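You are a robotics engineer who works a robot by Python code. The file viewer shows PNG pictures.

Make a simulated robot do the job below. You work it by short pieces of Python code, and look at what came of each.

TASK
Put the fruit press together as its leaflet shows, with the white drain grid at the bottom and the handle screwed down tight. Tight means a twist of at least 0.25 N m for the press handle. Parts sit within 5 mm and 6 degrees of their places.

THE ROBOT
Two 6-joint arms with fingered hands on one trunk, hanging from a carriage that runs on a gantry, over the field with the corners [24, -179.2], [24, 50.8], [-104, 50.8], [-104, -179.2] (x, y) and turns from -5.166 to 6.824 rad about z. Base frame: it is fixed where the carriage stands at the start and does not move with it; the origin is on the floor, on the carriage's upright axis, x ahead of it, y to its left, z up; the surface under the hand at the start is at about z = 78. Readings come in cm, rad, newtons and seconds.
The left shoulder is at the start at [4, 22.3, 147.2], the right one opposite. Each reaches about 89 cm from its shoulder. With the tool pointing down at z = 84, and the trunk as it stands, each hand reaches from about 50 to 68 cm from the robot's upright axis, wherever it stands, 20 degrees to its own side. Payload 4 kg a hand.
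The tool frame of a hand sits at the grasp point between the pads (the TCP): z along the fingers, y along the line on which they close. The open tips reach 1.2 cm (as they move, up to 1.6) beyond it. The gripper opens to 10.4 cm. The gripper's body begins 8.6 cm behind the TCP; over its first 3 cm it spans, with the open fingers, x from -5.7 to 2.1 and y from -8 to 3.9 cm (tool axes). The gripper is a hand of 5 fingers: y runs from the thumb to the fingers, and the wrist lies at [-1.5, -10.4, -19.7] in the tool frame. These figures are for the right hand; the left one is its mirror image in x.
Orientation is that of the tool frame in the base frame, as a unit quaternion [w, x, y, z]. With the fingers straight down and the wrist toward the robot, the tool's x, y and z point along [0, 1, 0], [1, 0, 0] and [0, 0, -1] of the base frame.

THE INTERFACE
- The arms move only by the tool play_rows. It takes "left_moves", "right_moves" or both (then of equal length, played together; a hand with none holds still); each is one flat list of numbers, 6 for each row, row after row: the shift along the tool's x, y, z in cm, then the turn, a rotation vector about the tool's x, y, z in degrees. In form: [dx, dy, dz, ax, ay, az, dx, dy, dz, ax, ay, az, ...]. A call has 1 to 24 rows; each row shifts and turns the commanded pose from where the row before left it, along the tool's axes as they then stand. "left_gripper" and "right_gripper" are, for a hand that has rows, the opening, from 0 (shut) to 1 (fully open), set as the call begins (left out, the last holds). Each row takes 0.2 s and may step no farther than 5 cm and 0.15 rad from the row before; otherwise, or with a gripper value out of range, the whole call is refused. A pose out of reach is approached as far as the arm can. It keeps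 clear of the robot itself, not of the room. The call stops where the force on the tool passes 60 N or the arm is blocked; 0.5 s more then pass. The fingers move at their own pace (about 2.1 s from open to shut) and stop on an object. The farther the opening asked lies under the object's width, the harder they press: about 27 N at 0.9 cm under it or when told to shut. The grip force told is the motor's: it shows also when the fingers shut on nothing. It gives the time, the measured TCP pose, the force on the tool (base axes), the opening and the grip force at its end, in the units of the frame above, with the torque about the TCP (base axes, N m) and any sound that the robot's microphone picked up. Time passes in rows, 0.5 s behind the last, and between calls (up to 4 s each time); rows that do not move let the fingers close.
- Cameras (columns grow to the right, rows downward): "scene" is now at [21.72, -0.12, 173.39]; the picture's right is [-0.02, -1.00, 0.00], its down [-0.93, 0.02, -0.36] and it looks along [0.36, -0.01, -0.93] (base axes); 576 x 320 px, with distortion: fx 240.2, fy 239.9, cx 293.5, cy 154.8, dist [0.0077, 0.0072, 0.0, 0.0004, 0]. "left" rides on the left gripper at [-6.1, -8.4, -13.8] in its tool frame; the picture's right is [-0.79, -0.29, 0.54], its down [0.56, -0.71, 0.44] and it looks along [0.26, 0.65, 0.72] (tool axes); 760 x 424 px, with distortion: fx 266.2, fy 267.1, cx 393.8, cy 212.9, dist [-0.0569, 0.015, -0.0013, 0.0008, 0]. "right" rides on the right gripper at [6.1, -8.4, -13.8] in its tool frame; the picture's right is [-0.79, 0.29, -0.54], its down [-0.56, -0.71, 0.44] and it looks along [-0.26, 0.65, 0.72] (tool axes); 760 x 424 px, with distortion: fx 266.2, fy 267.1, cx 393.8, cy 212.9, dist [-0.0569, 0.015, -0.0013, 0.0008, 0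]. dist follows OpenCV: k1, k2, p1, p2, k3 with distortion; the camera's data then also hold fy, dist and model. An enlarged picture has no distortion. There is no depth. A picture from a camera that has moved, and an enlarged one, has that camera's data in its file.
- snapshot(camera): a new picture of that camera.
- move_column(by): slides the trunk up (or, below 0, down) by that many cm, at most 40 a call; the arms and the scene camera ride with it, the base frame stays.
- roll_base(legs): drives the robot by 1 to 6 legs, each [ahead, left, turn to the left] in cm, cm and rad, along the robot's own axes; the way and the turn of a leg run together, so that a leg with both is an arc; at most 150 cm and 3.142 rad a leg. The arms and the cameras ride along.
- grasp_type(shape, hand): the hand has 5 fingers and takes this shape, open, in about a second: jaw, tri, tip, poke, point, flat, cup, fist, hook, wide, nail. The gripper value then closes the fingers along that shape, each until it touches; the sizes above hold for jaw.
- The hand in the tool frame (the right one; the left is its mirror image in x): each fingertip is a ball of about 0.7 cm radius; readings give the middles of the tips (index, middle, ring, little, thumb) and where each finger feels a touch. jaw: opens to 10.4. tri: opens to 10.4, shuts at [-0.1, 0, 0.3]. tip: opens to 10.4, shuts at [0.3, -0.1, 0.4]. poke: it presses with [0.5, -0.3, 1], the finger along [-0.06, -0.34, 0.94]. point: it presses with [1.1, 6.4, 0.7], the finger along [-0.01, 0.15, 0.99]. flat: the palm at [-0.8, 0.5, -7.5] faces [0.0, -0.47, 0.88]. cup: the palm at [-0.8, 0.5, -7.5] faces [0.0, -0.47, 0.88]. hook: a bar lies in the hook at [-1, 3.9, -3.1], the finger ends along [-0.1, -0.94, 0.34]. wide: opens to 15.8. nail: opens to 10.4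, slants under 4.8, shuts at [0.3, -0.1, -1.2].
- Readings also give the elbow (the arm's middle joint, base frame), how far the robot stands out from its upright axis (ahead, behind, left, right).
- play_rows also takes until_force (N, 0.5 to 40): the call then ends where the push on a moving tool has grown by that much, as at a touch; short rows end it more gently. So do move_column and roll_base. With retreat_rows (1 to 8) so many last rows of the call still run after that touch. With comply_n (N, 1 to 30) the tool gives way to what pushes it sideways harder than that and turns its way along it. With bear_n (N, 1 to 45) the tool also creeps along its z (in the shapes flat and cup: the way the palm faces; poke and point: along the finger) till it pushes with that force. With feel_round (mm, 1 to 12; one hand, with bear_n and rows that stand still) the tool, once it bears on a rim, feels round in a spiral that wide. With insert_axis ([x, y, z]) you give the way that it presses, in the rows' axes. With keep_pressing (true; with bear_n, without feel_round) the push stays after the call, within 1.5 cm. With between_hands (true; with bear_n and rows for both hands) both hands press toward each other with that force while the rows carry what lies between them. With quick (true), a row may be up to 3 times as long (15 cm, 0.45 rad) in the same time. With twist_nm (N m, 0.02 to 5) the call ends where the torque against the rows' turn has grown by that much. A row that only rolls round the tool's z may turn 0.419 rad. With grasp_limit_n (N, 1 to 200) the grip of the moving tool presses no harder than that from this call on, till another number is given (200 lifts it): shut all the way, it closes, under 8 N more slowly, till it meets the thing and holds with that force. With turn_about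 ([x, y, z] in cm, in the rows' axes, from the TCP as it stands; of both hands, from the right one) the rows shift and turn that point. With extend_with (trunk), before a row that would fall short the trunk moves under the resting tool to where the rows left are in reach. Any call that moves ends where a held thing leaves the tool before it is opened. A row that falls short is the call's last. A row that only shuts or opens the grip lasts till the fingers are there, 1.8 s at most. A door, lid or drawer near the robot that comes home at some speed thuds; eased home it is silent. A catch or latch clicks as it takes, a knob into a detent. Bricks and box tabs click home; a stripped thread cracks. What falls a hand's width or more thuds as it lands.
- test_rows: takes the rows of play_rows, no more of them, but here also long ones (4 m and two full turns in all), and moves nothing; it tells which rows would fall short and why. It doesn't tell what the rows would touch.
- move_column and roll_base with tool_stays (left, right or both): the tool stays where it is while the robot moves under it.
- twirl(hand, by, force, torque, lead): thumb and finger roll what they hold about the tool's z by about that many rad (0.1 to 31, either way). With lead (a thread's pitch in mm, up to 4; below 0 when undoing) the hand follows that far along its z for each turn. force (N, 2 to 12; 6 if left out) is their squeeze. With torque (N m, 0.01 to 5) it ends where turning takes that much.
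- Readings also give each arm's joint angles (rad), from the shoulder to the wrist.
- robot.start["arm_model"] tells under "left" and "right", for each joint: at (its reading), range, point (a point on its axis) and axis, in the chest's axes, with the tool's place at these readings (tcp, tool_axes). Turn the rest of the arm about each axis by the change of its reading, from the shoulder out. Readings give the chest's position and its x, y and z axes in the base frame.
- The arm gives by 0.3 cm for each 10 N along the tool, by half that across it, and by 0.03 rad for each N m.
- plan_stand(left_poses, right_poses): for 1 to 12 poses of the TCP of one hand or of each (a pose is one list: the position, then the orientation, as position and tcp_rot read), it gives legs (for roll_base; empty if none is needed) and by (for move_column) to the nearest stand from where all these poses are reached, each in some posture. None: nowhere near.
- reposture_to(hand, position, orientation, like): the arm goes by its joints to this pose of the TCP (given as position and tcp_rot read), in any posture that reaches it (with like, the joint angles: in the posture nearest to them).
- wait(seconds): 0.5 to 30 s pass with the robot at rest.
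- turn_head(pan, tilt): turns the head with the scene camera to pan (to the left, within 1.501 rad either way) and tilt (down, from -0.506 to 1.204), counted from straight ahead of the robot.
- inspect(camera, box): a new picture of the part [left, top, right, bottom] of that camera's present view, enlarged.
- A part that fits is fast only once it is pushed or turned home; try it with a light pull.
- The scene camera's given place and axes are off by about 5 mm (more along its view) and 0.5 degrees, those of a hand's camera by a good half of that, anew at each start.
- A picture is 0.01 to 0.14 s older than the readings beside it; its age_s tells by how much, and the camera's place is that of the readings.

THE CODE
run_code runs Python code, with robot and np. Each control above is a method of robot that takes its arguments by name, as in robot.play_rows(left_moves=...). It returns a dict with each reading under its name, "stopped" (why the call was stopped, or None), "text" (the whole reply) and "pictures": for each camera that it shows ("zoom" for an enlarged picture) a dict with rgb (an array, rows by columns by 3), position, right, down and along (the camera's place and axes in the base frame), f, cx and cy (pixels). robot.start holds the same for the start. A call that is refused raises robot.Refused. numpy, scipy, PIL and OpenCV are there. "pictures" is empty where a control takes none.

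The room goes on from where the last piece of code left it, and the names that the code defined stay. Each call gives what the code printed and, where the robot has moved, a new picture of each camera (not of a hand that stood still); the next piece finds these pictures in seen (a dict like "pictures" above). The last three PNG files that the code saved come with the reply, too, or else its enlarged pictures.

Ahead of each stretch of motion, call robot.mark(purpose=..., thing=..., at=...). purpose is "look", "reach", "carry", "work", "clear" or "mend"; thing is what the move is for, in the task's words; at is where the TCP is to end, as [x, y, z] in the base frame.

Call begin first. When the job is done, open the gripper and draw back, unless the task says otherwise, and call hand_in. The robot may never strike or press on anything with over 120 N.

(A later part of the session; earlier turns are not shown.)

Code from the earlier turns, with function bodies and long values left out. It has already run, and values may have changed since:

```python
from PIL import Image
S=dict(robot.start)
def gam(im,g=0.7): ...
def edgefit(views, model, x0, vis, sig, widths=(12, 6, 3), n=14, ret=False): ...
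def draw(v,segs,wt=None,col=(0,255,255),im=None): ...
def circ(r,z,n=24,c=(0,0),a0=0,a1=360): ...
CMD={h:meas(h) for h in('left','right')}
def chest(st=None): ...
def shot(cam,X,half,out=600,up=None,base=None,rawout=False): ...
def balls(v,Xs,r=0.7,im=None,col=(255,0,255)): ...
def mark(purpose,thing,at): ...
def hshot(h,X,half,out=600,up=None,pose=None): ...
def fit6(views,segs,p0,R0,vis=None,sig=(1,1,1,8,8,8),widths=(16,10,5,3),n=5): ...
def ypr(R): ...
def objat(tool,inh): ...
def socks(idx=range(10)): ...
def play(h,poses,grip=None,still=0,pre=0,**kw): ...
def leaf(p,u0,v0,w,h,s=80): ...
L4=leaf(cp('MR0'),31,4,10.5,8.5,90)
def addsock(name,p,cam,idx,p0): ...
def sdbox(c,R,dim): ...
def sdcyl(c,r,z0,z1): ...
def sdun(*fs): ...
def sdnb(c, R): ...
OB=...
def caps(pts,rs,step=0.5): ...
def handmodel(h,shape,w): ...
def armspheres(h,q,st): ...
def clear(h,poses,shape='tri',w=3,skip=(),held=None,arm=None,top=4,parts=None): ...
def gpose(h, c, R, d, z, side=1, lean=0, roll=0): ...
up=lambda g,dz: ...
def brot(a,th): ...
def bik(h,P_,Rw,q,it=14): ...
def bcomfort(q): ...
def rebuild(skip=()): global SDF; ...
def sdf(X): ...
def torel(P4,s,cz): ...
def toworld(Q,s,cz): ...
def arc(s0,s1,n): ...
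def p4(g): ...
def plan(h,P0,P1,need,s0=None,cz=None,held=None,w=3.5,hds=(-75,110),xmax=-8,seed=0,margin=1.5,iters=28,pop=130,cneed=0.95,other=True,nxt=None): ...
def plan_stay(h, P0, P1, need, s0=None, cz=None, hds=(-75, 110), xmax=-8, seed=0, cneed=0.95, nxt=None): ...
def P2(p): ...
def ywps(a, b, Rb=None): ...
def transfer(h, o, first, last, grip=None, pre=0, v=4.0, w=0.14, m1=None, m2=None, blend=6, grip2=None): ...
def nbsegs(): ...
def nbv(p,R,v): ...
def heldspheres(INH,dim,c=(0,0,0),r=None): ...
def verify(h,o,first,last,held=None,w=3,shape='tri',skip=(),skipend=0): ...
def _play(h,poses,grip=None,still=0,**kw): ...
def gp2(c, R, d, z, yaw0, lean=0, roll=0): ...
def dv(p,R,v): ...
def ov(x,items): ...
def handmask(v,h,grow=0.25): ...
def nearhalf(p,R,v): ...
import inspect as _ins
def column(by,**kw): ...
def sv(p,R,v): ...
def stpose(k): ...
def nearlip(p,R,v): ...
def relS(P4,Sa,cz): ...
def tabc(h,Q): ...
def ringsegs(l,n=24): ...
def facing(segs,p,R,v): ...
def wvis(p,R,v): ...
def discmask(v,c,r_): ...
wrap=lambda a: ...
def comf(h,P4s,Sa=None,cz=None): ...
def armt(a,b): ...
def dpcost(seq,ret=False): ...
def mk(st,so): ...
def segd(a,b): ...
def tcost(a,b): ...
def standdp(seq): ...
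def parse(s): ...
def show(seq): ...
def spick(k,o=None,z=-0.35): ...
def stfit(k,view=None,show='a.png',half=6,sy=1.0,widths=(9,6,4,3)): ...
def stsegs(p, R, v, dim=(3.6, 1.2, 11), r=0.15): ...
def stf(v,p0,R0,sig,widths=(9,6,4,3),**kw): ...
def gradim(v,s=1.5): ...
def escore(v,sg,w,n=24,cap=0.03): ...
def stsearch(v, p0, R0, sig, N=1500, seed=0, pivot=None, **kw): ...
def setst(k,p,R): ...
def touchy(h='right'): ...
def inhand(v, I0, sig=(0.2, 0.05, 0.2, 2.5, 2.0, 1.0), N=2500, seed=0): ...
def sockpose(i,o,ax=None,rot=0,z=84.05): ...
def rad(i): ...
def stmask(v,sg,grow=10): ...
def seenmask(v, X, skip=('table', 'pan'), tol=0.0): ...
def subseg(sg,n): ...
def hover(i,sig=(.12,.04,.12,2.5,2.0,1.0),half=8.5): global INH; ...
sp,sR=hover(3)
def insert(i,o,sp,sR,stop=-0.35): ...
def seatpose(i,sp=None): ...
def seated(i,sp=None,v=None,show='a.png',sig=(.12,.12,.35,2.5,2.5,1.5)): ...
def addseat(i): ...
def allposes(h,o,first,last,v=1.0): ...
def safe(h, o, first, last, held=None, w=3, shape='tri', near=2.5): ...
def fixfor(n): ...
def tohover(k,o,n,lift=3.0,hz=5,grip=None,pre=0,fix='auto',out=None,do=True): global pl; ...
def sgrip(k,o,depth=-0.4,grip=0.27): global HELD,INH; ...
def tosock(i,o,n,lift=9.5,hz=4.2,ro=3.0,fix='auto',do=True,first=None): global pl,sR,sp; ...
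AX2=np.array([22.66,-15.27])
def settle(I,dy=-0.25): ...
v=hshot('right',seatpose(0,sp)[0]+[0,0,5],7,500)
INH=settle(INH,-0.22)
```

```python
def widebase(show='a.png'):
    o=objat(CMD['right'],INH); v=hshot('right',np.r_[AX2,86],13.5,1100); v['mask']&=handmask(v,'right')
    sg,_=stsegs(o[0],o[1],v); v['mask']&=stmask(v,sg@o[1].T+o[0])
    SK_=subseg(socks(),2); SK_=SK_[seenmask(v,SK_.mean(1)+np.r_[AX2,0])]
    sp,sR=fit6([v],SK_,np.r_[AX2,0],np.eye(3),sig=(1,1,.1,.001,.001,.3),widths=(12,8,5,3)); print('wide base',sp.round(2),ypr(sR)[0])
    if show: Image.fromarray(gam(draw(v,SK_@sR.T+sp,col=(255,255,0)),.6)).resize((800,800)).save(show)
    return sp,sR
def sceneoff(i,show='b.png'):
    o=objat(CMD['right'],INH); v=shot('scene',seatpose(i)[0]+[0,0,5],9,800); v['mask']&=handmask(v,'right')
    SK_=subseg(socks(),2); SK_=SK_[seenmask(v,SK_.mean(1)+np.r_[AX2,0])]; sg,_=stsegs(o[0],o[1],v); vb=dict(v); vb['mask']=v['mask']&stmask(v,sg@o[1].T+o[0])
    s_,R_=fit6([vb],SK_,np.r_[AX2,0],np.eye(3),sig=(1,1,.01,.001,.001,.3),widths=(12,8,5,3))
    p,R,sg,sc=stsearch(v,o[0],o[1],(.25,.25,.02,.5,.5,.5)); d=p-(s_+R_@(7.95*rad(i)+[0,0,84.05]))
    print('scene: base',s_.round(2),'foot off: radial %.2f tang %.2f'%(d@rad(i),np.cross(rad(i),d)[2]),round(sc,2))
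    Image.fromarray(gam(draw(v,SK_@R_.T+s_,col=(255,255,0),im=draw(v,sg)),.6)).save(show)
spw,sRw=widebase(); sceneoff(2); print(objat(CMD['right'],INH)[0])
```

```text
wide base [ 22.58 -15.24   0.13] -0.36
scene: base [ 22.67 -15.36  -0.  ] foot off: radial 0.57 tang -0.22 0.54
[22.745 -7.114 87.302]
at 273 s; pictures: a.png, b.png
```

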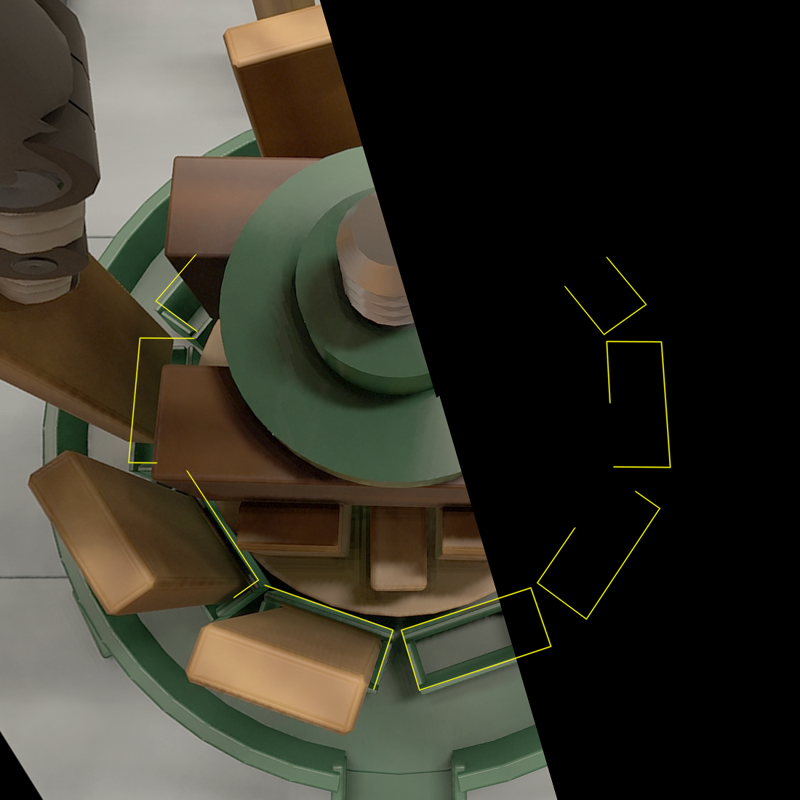

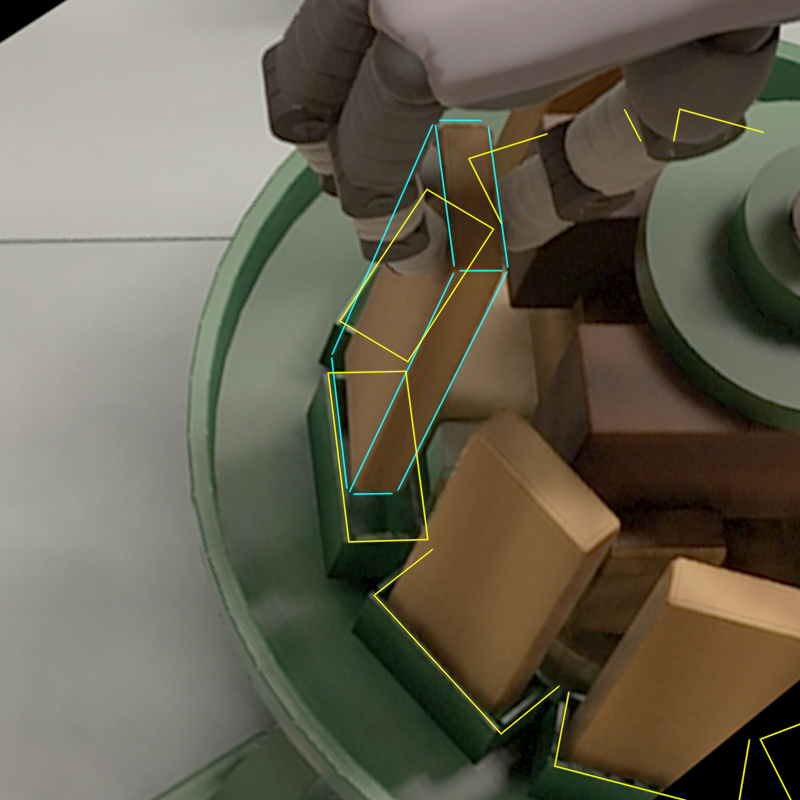

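```python
tS,r=insert(2,0,np.array([22.52,-15.38,0.0]),np.eye(3))
v=shot('scene',seatpose(2)[0]+[0,0,5],8,500); Image.fromarray(gam(v['rgb'],.6)).save('a.png')
```

```text
[r t=274.7] p=[22.5  -7.09 94.61] err=[0.   0.18 0.42] rot=[ 0.11 -0.35 -0.08] yaw=90.3 F=[0.0, -0.3, 0.8] T=[0.02, 0.04, 0.02] w=0.83 gf=14.1 STOP: STOP  7 (right hand): the force on the tool changed by as much as was asked touch [[0.65, 0.4, 0.4], [-0.97, 0.41, 0.29], None, None, [-0.04, -0.8, 0.23]]
foot [22.59 -7.23 84.12] target [22.52 -7.43 84.05]
at 275 s; pictures: scene, right, a.png
```

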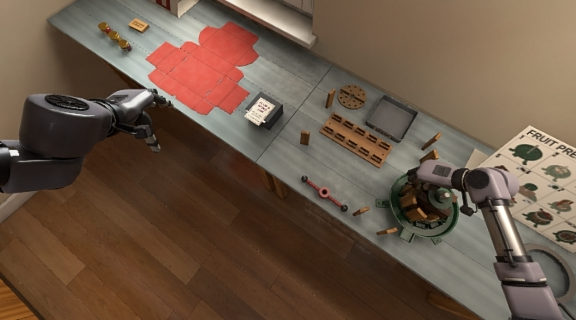

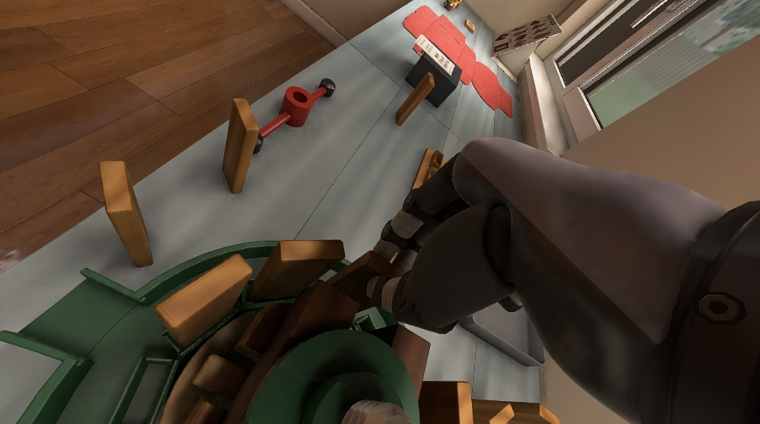

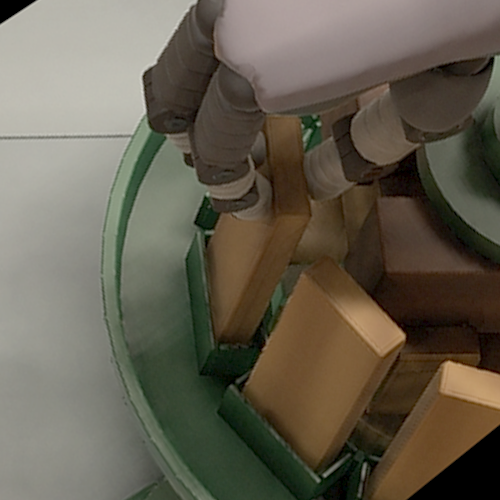

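```python
addseat(2); SNAME='stave 5 (left side)'
tohover('A',1,8,lift=3.2,grip=0.18,pre=2,hz=5.5)
v=shot('scene',np.r_[AX2+[0,3],91],9,600)
if v is not None: seated(2,None,v=v,show='b.png')
```

```text
last stand [-14.  18.  52.] M [24.   3.6 96.8 62.8] -> [42.1 36.2 96.8 79.1] {'cost': 8.44, 'pen': 0.0, 'L': 48.26, 'd': 1.94, 'cn': 2.0, 'cf': 1.81} [('free', 8.4), ('first', 8.6)]
ik err 0.00 margin 0.71 way [('s90', (1.34, 'thumb', [23.0, -6.0, 98.0])), ('s126', (2.85, 'thumb', [23.0, -6.0, 98.0])), ('blkN', (2.99, 'thumb', [23.0, -6.0, 98.0]))] ends [('s90', (-0.03, 'thumb', [23.0, -7.0, 96.0])), ('blkN', (0.73, 'thumb', [23.0, -7.0, 96.0])), ('washer', (0.82, 'thumb', [23.0, -7.0, 96.0]))]
[r t=278.2] p=[23.85  3.37 96.81] err=[-0.17 -0.18  0.06] rot=[0.17 0.2  0.24] yaw=63.0 F=[-0.3, 0.0, -0.8] T=[0.0, -0.01, 0.0] w=1.93 gf=0.1 
stand [-13.56  18.36  52.39] wanted [-14.  18.  52.] None {'left': array([ -7.66,  76.13, 122.63]), 'right': array([42.24, 36.79, 96.83])} []
[r t=281.2] p=[41.99 36.19 94.25] err=[-0.13 -0.01  0.  ] rot=[0.03 0.34 0.1 ] yaw=79.2 F=[0.1, -0.8, 0.1] T=[0.0, 0.02, 0.05] w=1.93 gf=0.0 
stave A [42.37 36.26 78.16] 168.85 was [ 42.27  36.17 169.12  89.15] 0.79
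socket 90 top: radial 0.14 tang -0.23 z 95.24 tilt 1.5 0.16
at 281 s; pictures: scene, right, left, a.png, b.png
```

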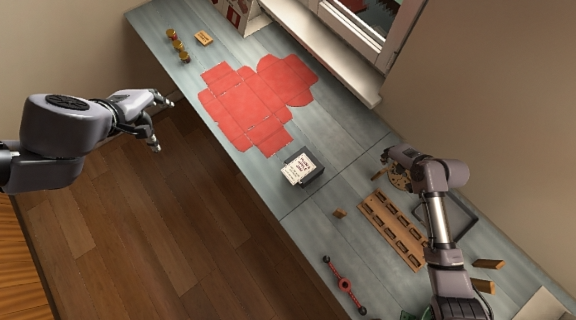

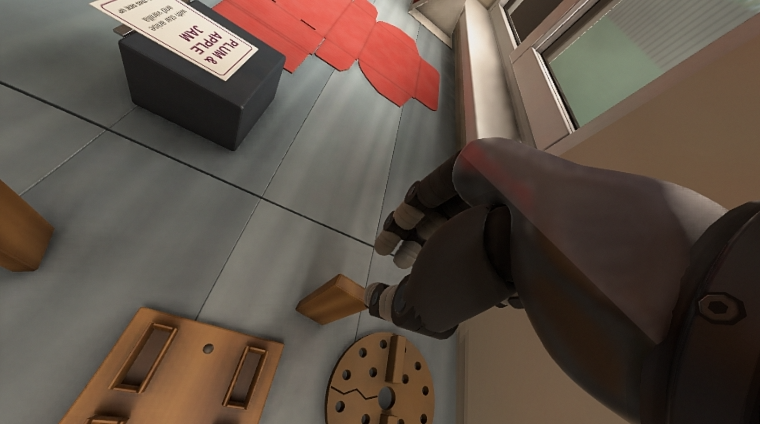

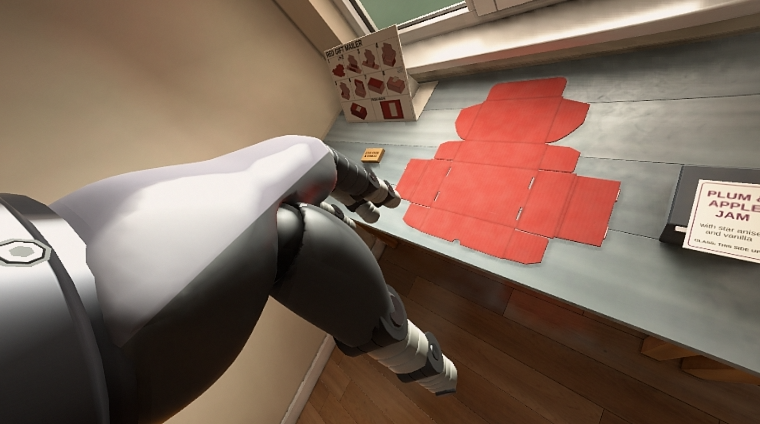

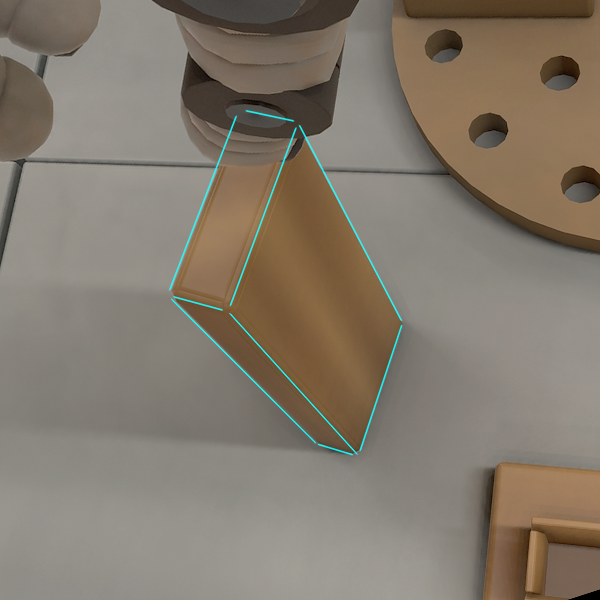

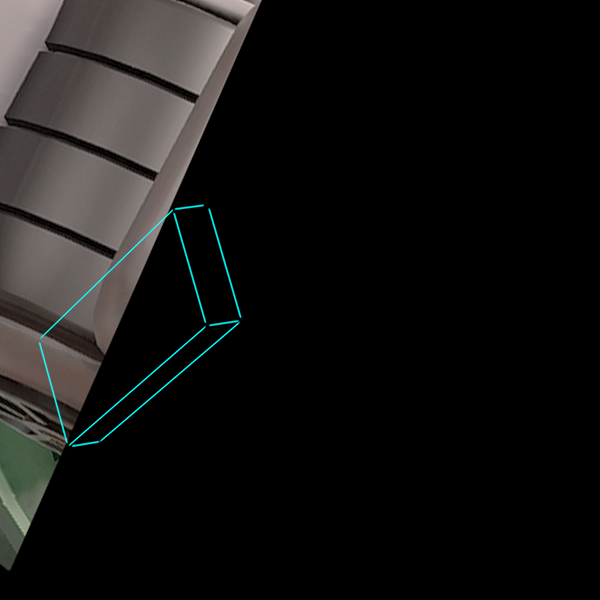

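```python
sgrip('A',1,depth=-0.27); INH=settle(INH,-0.18); HELD=heldspheres(INH,[3.6,1.2,11],(0,0,5.5))
tosock(1,0,9,lift=6)
```

```text
[r t=283.2] p=[42.1  36.32 88.85] err=[-0.13  0.03 -0.04] rot=[-0.23  0.02 -0.1 ] yaw=78.7 F=[-1.0, -0.8, 0.1] T=[0.02, 0.03, 0.01] w=2.92 gf=0.1 
[r t=284.7] p=[42.14 36.34 88.89] err=[-0.02  0.04  0.02] rot=[-0.11  0.01 -0.05] yaw=78.7 F=[-0.7, -0.7, 0.1] T=[0.02, -0.02, 0.01] w=0.68 gf=14.0 touch [[0.68, 0.39, 0.4], [-1.0, 0.33, 0.43], None, None, [-0.06, -0.82, 0.3]]
in hand: foot [-0.11 -0.13 10.75] top [-0.15 -0.24 -0.25] turn [-0.4  0.2  0.2] score 0.58
last stand [-17.   6.  28.] M [33.5 26.3 99.  78.5] -> [29.1 -6.2 99.  54.1] {'cost': 7.88, 'pen': 0.0, 'L': 46.96, 'd': 2.06, 'cn': 1.66, 'cf': 1.66} [('free', 7.9), ('first', 10.6)]
ik err 0.00 margin 0.33 way [('pan', (2.08, 'HELD', [30.0, -5.0, 99.0])), ('s90', (2.86, 'HELD', [29.0, -6.0, 99.0])), ('s18', (2.91, 'HELD', [29.0, -6.0, 99.0]))] ends [('blkF', (0.6, 'HELD', [27.0, -9.0, 98.0])), ('table', (0.77, 'HELD', [42.0, 36.0, 90.0])), ('plates', (1.14, 'HELD', [27.0, -9.0, 98.0]))]
[r t=286.6] p=[33.45 26.37 98.83] err=[-0.01  0.07 -0.17] rot=[ 0.11 -0.01  0.1 ] yaw=78.6 F=[-0.2, -0.4, 0.0] T=[0.02, -0.01, 0.01] w=0.68 gf=14.1 touch [[0.69, 0.5, 0.46], [-0.99, 0.41, 0.38], None, None, [-0.15, -0.82, 0.28]]
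stand [-16.98   6.15  28.32] wanted [-17.   6.  28.] None {'left': array([ 11.98,  56.48, 122.62]), 'right': array([29.18, -5.77, 98.87])} ['right_touch: [[0.73, 0.44, 0.4], [-1.02, 0.45, 0.4], -, -, [-0.12, -0.83, 0.3]]']
[r t=289.5] p=[27.36 -8.71 98.13] err=[ 0.01 -0.15  0.03] rot=[ 0.35  0.04 -0.13] yaw=54.0 F=[0.2, -0.5, 0.4] T=[-0.01, 0.02, 0.0] w=0.68 gf=13.5 touch [[0.7, 0.48, 0.26], [-1.01, 0.42, 0.36], None, None, [-0.11, -0.79, 0.25]]
in hand: foot [ 0.04 -0.23 10.69] top [-0.18 -0.16 -0.31] turn [-0.6  0.9 -0.3] score 0.44
base [ 22.7  -15.38  -0.08] 0.06  foot off: radial 0.21 tang 0.21 up 3.45 tilt 1.3
at 289 s; pictures: scene, right, left, a.png
```

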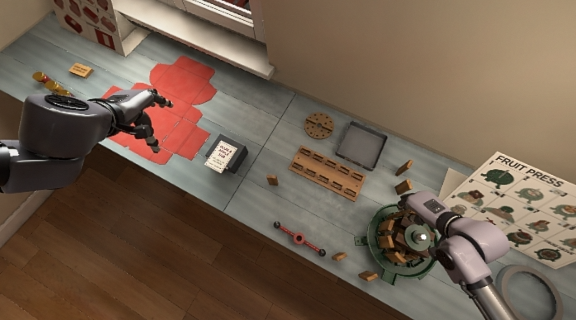

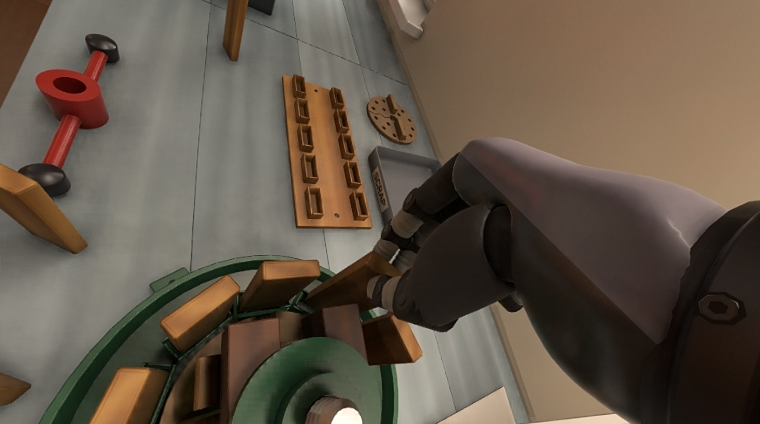

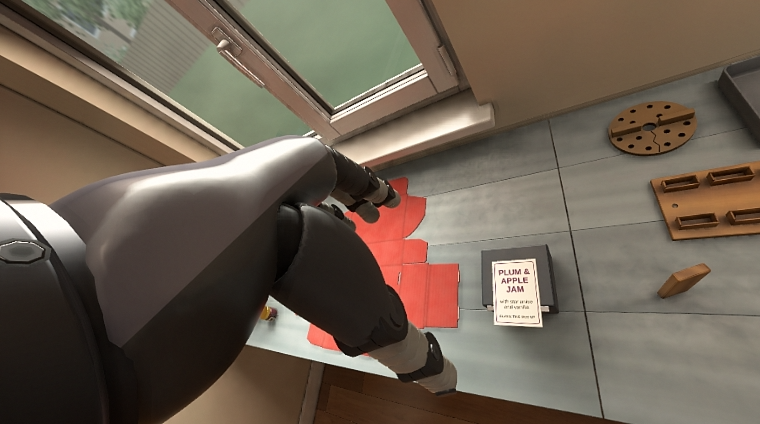

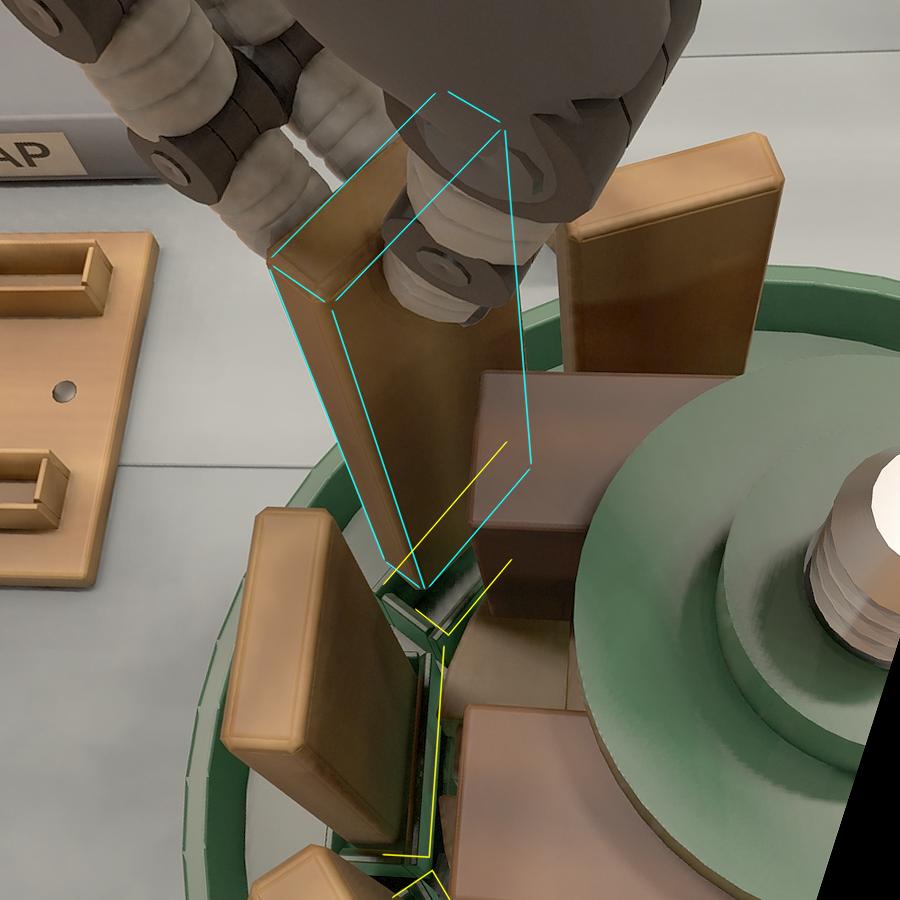

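```python
sceneoff(1,'b.png')
vs=shot('scene',np.r_[AX2,86],14,1000); vs['mask']&=handmask(vs,'right')
SK_=subseg(socks(),2); SK_=SK_[seenmask(vs,SK_.mean(1)+np.r_[AX2,0])]
s_,R_=fit6([vs],SK_,np.r_[AX2,0],np.eye(3),sig=(1,1,.01,.001,.001,.3),widths=(10,6,4,3)); print(s_)
def rimmod(x): return np.vstack([circ(x[2],x[4],48,x[:2]),circ(x[3],x[4],48,x[:2])])
def rimvis(x,v):
    m=rimmod(x).mean(1); a=np.degrees(np.arctan2(m[:,1]-x[1],m[:,0]-x[0])); return (seenmask(v,m+[0,0,.05])&(np.abs(wrap(a-180))>14))*1.0
x0=np.r_[s_[:2],12.05,11.6,86.0]; wv_=rimvis(x0,vs); xr=edgefit([vs],rimmod,x0,lambda x,v:wv_,np.array([.3,.3,.3,.3,.01]),(8,5,3),3); print(xr)
v=hshot('right',np.r_[AX2,86],13.5,1100); v['mask']&=handmask(v,'right'); o=objat(CMD['right'],INH); v['mask']&=stmask(v,stsegs(o[0],o[1],v)[0]@o[1].T+o[0])
x0=np.r_[AX2,xr[2:]]; wv_=rimvis(x0,v); xh=edgefit([v],rimmod,x0,lambda x,v:wv_,np.array([.5,.5,.02,.02,.1]),(10,6,4,3),3); print(xh, 'foot',o[0])
Image.fromarray(gam(draw(v,np.vstack([rimmod(xh)[wv_>0],socks([1,2,3])+np.r_[xh[:2],0]]),col=(255,255,0)),.6)).save('a.png')
```

```text
scene: base [ 22.5  -15.29  -0.  ] foot off: radial 0.30 tang 0.02 0.55
[ 22.69  -15.224  -0.005]
[ 22.552 -15.053  12.031  11.54   86.   ]
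[ 22.466 -15.09   12.017  11.54   85.833] foot [27.322 -8.647 87.42 ]
at 289 s; pictures: b.png, a.png
```

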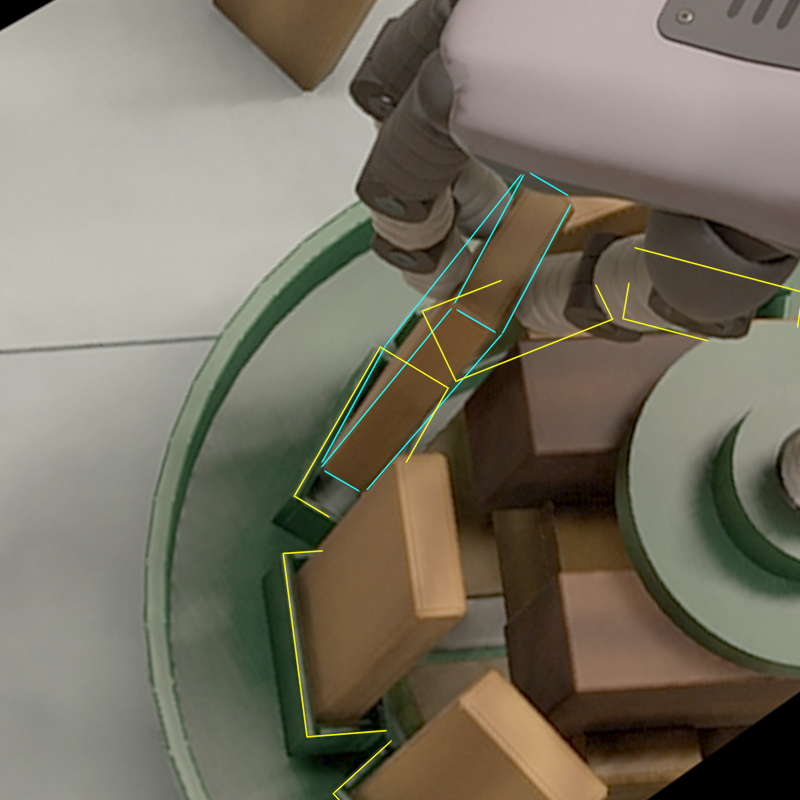

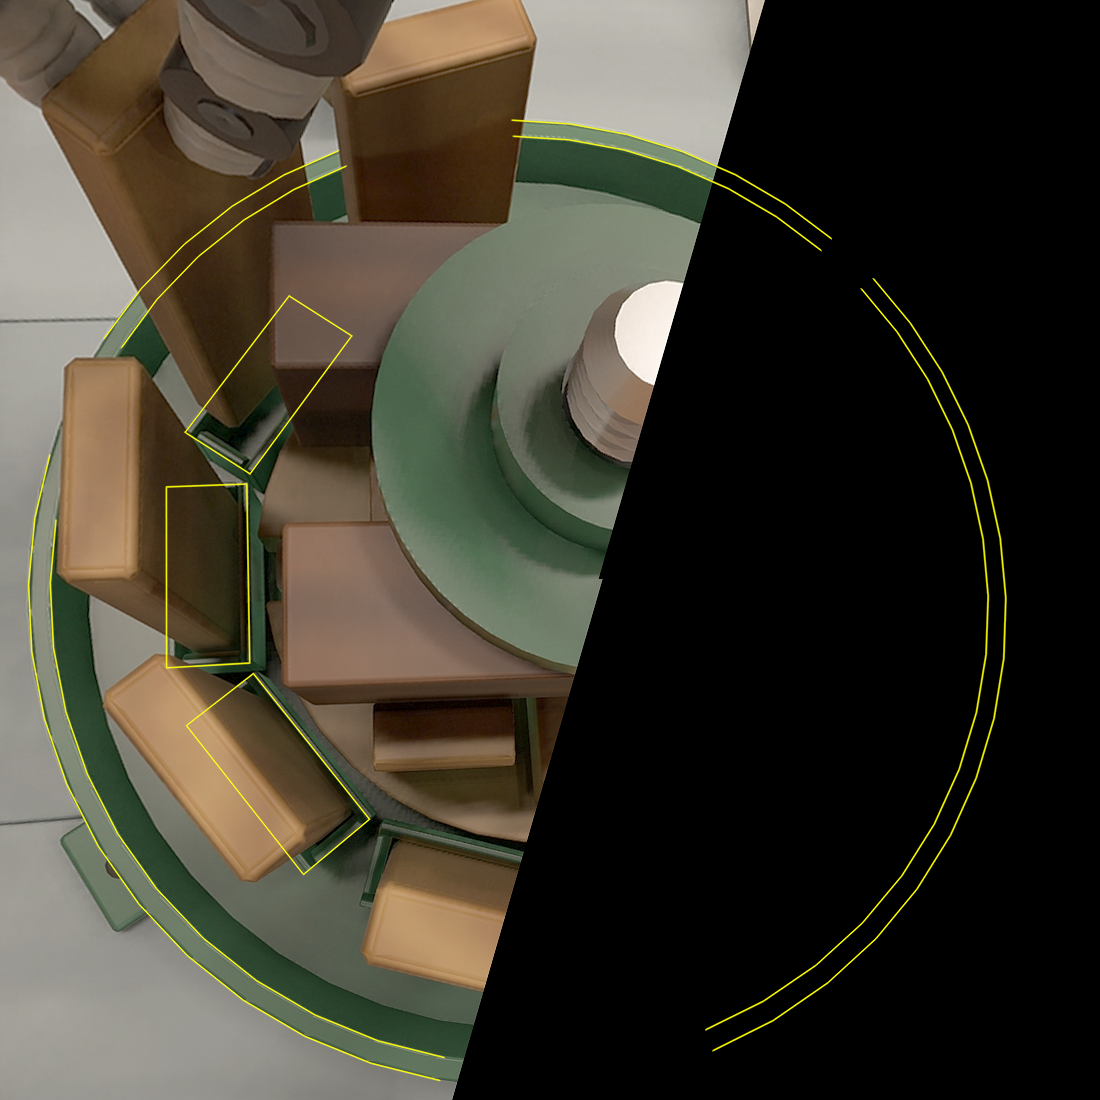

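```python
tS,r=insert(1,0,np.array([22.5,-15.17,0.0]),np.eye(3),stop=1.0)
v=shot('scene',seatpose(1)[0]+[0,0,5],8,500); Image.fromarray(gam(v['rgb'],.6)).save('a.png')
```

```text
[r t=291.3] p=[27.14 -8.4  95.88] err=[0.01 0.1  0.14] rot=[-0.14  0.19  0.32] yaw=54.1 F=[-0.4, -0.2, -0.8] T=[0.0, -0.01, 0.04] w=0.69 gf=14.0 STOP: STOP  5 (right hand): the force on the tool changed by as much as was asked touch [[0.56, 0.4, 0.25], [-1.0, 0.4, 0.38], None, None, [-0.1, -0.83, 0.36]]
foot [27.15 -8.66 85.19] target [27.17 -8.74 84.05]
at 291 s; pictures: scene, right, a.png
```

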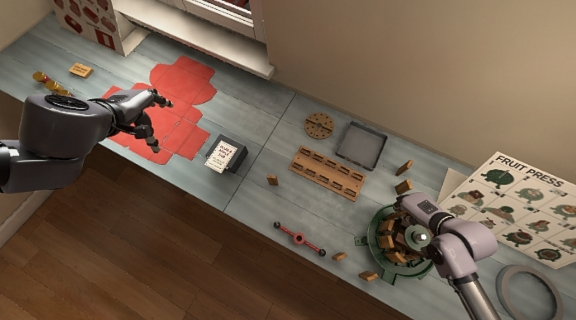

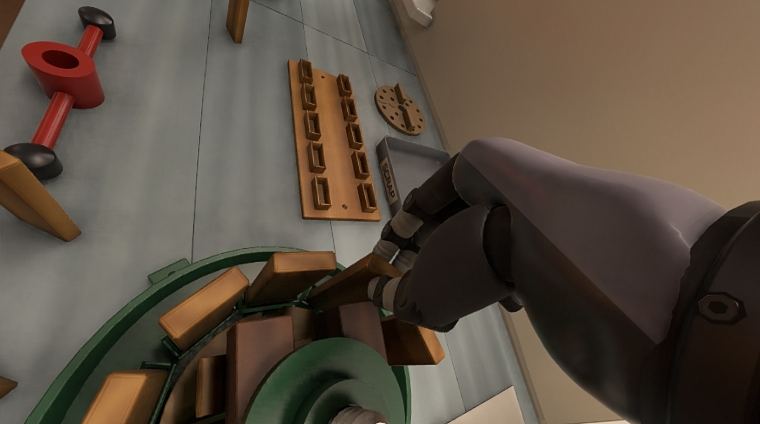

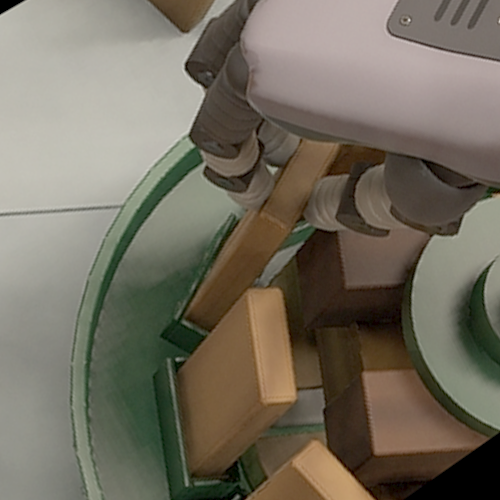

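```python
mark('clear',SNAME,CMD['right'][0])
r=play('right',[],grip=0.16,still=2)
seated(1,np.array([22.5,-15.17,0]),show='a.png'); seated(1,None,v=shot('scene',seatpose(1)[0]+[0,0,5],8,500),show='b.png')
```

```text
[r t=292.8] p=[27.29 -8.34 95.99] err=[0.15 0.06 0.11] rot=[ 0.18  0.18 -0.11] yaw=54.0 F=[0.0, 0.8, 2.7] T=[-0.04, 0.06, -0.01] w=1.75 gf=0.1 touch [None, None, None, None, [0.32, -2.2, 1.17]]
socket 54 top: radial 0.13 tang -0.01 z 94.81 tilt 0.6 0.59
socket 54 top: radial 0.01 tang 0.15 z 95.17 tilt 1.1 0.93
at 293 s; pictures: scene, right, a.png, b.png
```

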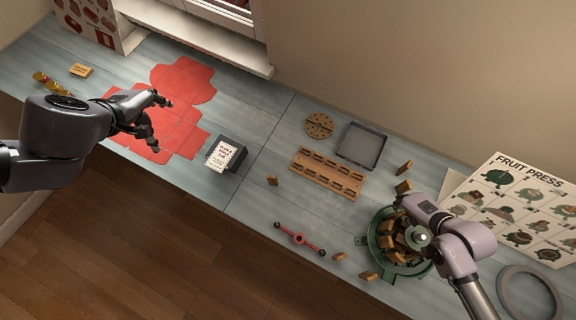

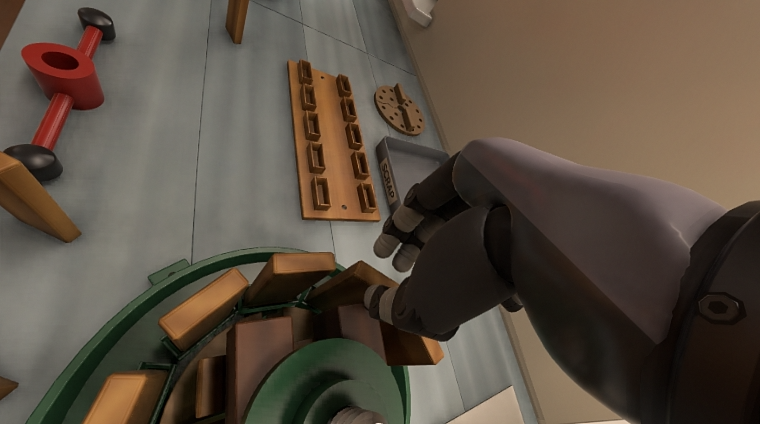

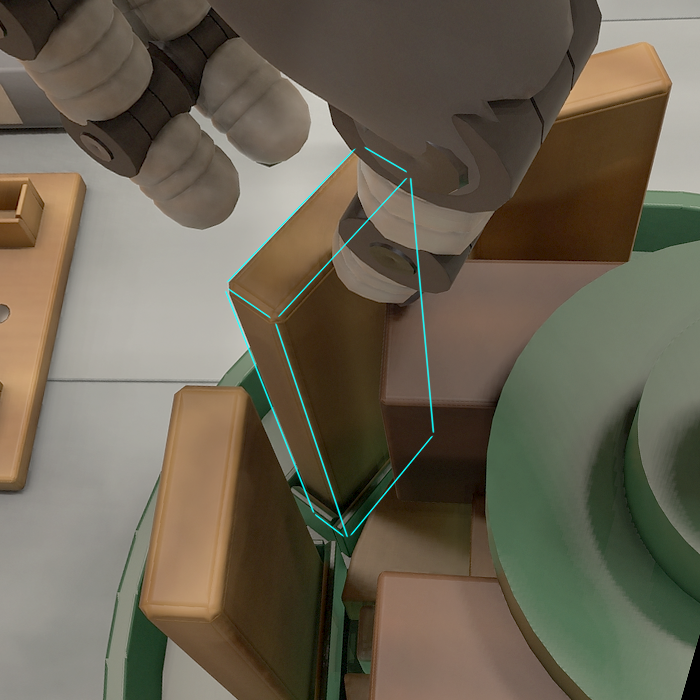

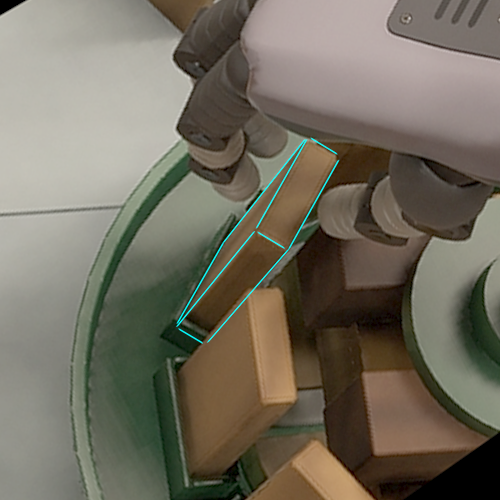

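```python
addseat(1); SNAME='stave 6 (right side)'
tohover('D',1,10,lift=2.6,hz=5.5)
```

```text
stay stand [-17.    6.1  28.3] M [40.9 -8.2 97.4 70.8] -> [40.9 -8.2 97.4 70.8] {'cost': 4.71, 'pen': 0.0, 'L': 20.75, 'd': 2.61, 'cn': 1.1, 'cf': 1.49} []
ik err 0.00 margin 0.34 way [('s54', (2.07, 'thumb', [30.0, -8.0, 98.0])), ('s18', (2.16, 'thumb', [31.0, -8.0, 98.0])), ('blkF', (2.92, 'thumb', [29.0, -8.0, 98.0]))] ends [('s54', (0.75, 'thumb', [27.0, -8.0, 97.0])), ('blkF', (1.0, 'thumb', [27.0, -8.0, 97.0])), ('washer', (1.88, 'thumb', [27.0, -8.0, 97.0]))]
[r t=295.1] p=[47.75 -8.21 94.1 ] err=[-0.14 -0.17 -0.15] rot=[-0.25 -0.33 -0.08] yaw=83.3 F=[0.1, 0.1, 0.1] T=[-0.03, -0.01, -0.03] w=1.61 gf=0.1 
stave D [47.98 -8.02 78.12] 173.83 was [ 48.04  -8.06 173.43  89.15] 0.8
at 295 s; pictures: scene, right, a.png
```

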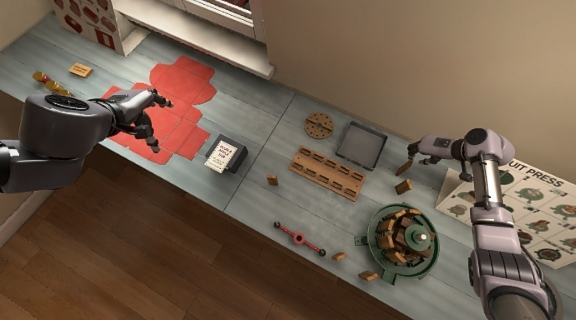

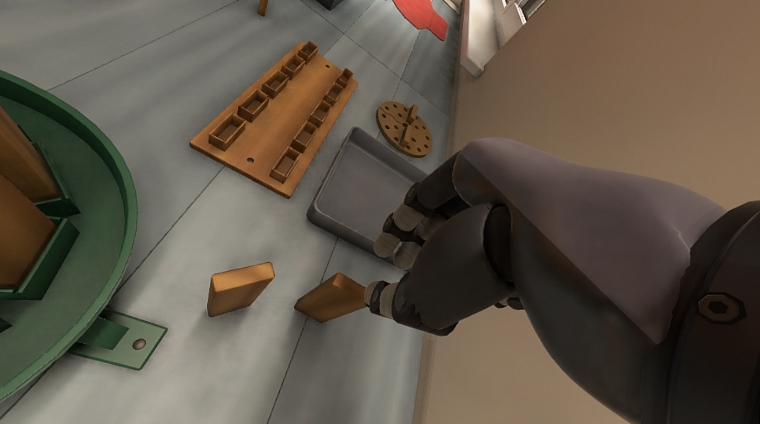

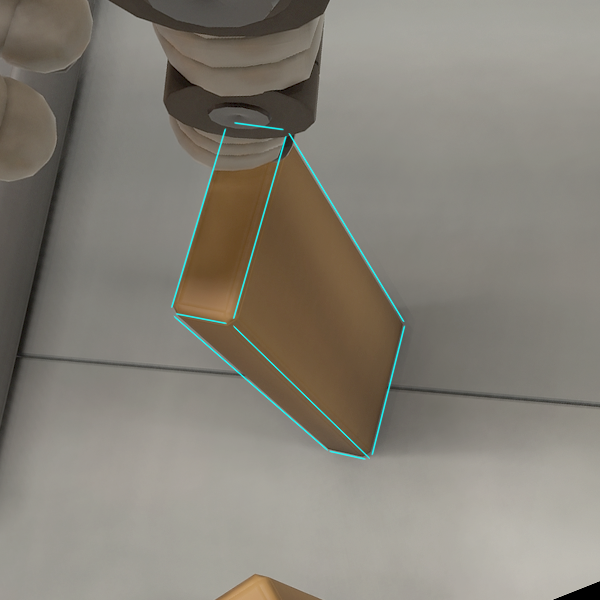

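```python
g=spick('D',1,-0.4); q=np.array(S['right_joint angles'])
print(clear('right',[CMD['right'],g],'tri',2.8,skip=('stD',),arm=(chest(),q),top=5))
print(L4 if 'L4' in globals() else None); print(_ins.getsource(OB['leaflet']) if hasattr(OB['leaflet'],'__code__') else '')
print([c.cell_contents for c in (OB['leaflet'].__closure__ or [])])
vs=shot('scene',[47,-22,102],14,700); B_=armspheres('right',q,chest()); A_,_=handmodel('right','tri',2); A_=np.c_[A_[:,:3]@CMD['right'][1].T+CMD['right'][0],A_[:,3]]
im=vs['rgb']
for b in np.vstack([B_,A_[A_[:,3]>2.5]]): im=balls(vs,b[:3],b[3],im)
Image.fromarray(gam(im,.6)).save('a.png')
```

```text
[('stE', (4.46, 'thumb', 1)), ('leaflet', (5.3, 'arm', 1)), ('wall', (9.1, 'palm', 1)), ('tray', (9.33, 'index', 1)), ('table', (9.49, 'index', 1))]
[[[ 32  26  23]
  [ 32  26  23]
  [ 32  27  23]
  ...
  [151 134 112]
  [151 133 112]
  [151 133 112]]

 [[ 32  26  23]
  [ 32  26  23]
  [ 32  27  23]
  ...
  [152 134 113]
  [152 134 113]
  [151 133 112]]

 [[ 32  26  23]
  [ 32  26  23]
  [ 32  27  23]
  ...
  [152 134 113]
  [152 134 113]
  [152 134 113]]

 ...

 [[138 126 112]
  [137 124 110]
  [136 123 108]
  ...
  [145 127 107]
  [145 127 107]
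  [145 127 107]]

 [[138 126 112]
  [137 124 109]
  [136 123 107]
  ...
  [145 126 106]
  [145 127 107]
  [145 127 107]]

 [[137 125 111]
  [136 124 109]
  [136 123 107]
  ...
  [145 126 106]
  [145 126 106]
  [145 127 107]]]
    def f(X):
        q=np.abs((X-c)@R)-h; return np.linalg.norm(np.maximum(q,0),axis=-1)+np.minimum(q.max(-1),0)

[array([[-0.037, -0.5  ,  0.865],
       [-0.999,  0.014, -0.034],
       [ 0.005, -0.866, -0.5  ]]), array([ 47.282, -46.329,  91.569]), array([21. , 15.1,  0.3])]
at 295 s; pictures: a.png
```

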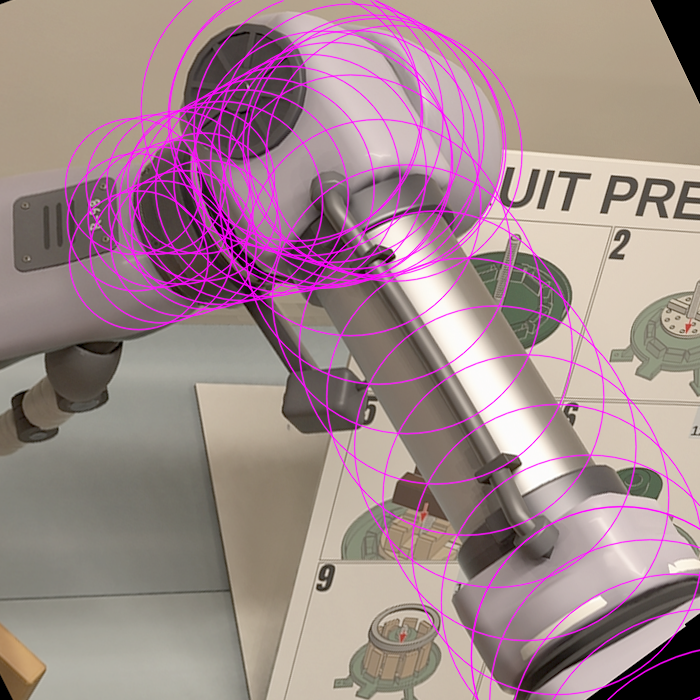

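```python
AX2=np.array([22.58,-15.22])
sgrip('D',1,depth=-0.35); INH=settle(INH,-0.18); HELD=heldspheres(INH,[3.6,1.2,11],(0,0,5.5))
tosock(7,1,11,lift=8,hz=5.5)
```

```text
[r t=296.4] p=[47.95 -8.   88.94] err=[0.12 0.   0.17] rot=[ 0.11 -0.12 -0.14] yaw=83.7 F=[-0.1, -0.4, 1.0] T=[-0.02, 0.0, -0.02] w=2.75 gf=0.1 
[r t=298.5] p=[47.96 -8.12 88.89] err=[ 0.07 -0.12  0.03] rot=[ 0.05 -0.06 -0.07] yaw=83.7 F=[0.0, -0.1, 0.8] T=[0.01, -0.03, -0.02] w=0.68 gf=13.9 touch [[0.66, 0.55, 0.37], [-0.96, 0.53, 0.44], None, None, [0.07, -0.63, 0.32]]
in hand: foot [ 0.03 -0.33 10.8 ] top [-0.03 -0.05 -0.19] turn [1.3 0.3 0.1] score 0.57
free stand [-35.   6.  20.] M [ 44.7 -16.9 100.2  98. ] -> [ 22.8 -25.7 100.2  89.7] {'cost': 6.51, 'pen': 0.0, 'L': 34.18, 'd': 2.93, 'cn': 1.56, 'cf': 1.56} [('last', 6.5), ('first', 34.1)]
ik err 0.01 margin 0.51 way [('stE', (2.9, 'HELD', [47.0, -11.0, 98.0])), ('blkF', (2.92, 'HELD', [29.0, -23.0, 100.0])), ('pan', (3.2, 'HELD', [30.0, -23.0, 100.0]))] ends [('table', (0.71, 'HELD', [48.0, -8.0, 90.0])), ('plates', (1.16, 'HELD', [23.0, -23.0, 98.0])), ('pan', (1.18, 'HELD', [23.0, -23.0, 98.0]))]
[r t=300.4] p=[ 44.71 -16.71 100.11] err=[-0.02  0.18 -0.08] rot=[0.   0.   0.12] yaw=98.1 F=[-0.2, 0.1, 0.1] T=[-0.03, 0.0, 0.02] w=0.67 gf=13.8 touch [[0.72, 0.57, 0.42], [-1.02, 0.57, 0.39], None, None, [0.0, -0.56, 0.29]]
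stand [-35.19   5.89  20.11] wanted [-35.   6.  20.] None {'left': array([  0.58,  51.63, 122.58]), 'right': array([ 22.59, -25.59, 100.22])} ['right_touch: [[0.64, 0.6, 0.42], [-1.0, 0.53, 0.3], -, -, [-0.04, -0.55, 0.35]]']
[r t=303.1] p=[ 22.56 -23.24  98.12] err=[ 0.01 -0.   -0.04] rot=[-0.14 -0.01 -0.1 ] yaw=89.9 F=[0.3, -0.1, 0.3] T=[0.01, 0.0, 0.0] w=0.67 gf=14.3 touch [[0.7, 0.56, 0.37], [-0.91, 0.57, 0.32], None, None, [0.0, -0.62, 0.28]]
in hand: foot [ 0.43 -0.77 10.76] top [-0.09  0.01 -0.2 ] turn [ 3.1  2.4 -0.6] score 0.49
base [ 22.61 -14.88  -0.46] 0.1  foot off: radial 1.02 tang -0.44 up 3.78 tilt 4.0
at 303 s; pictures: scene, right, left, a.png
```

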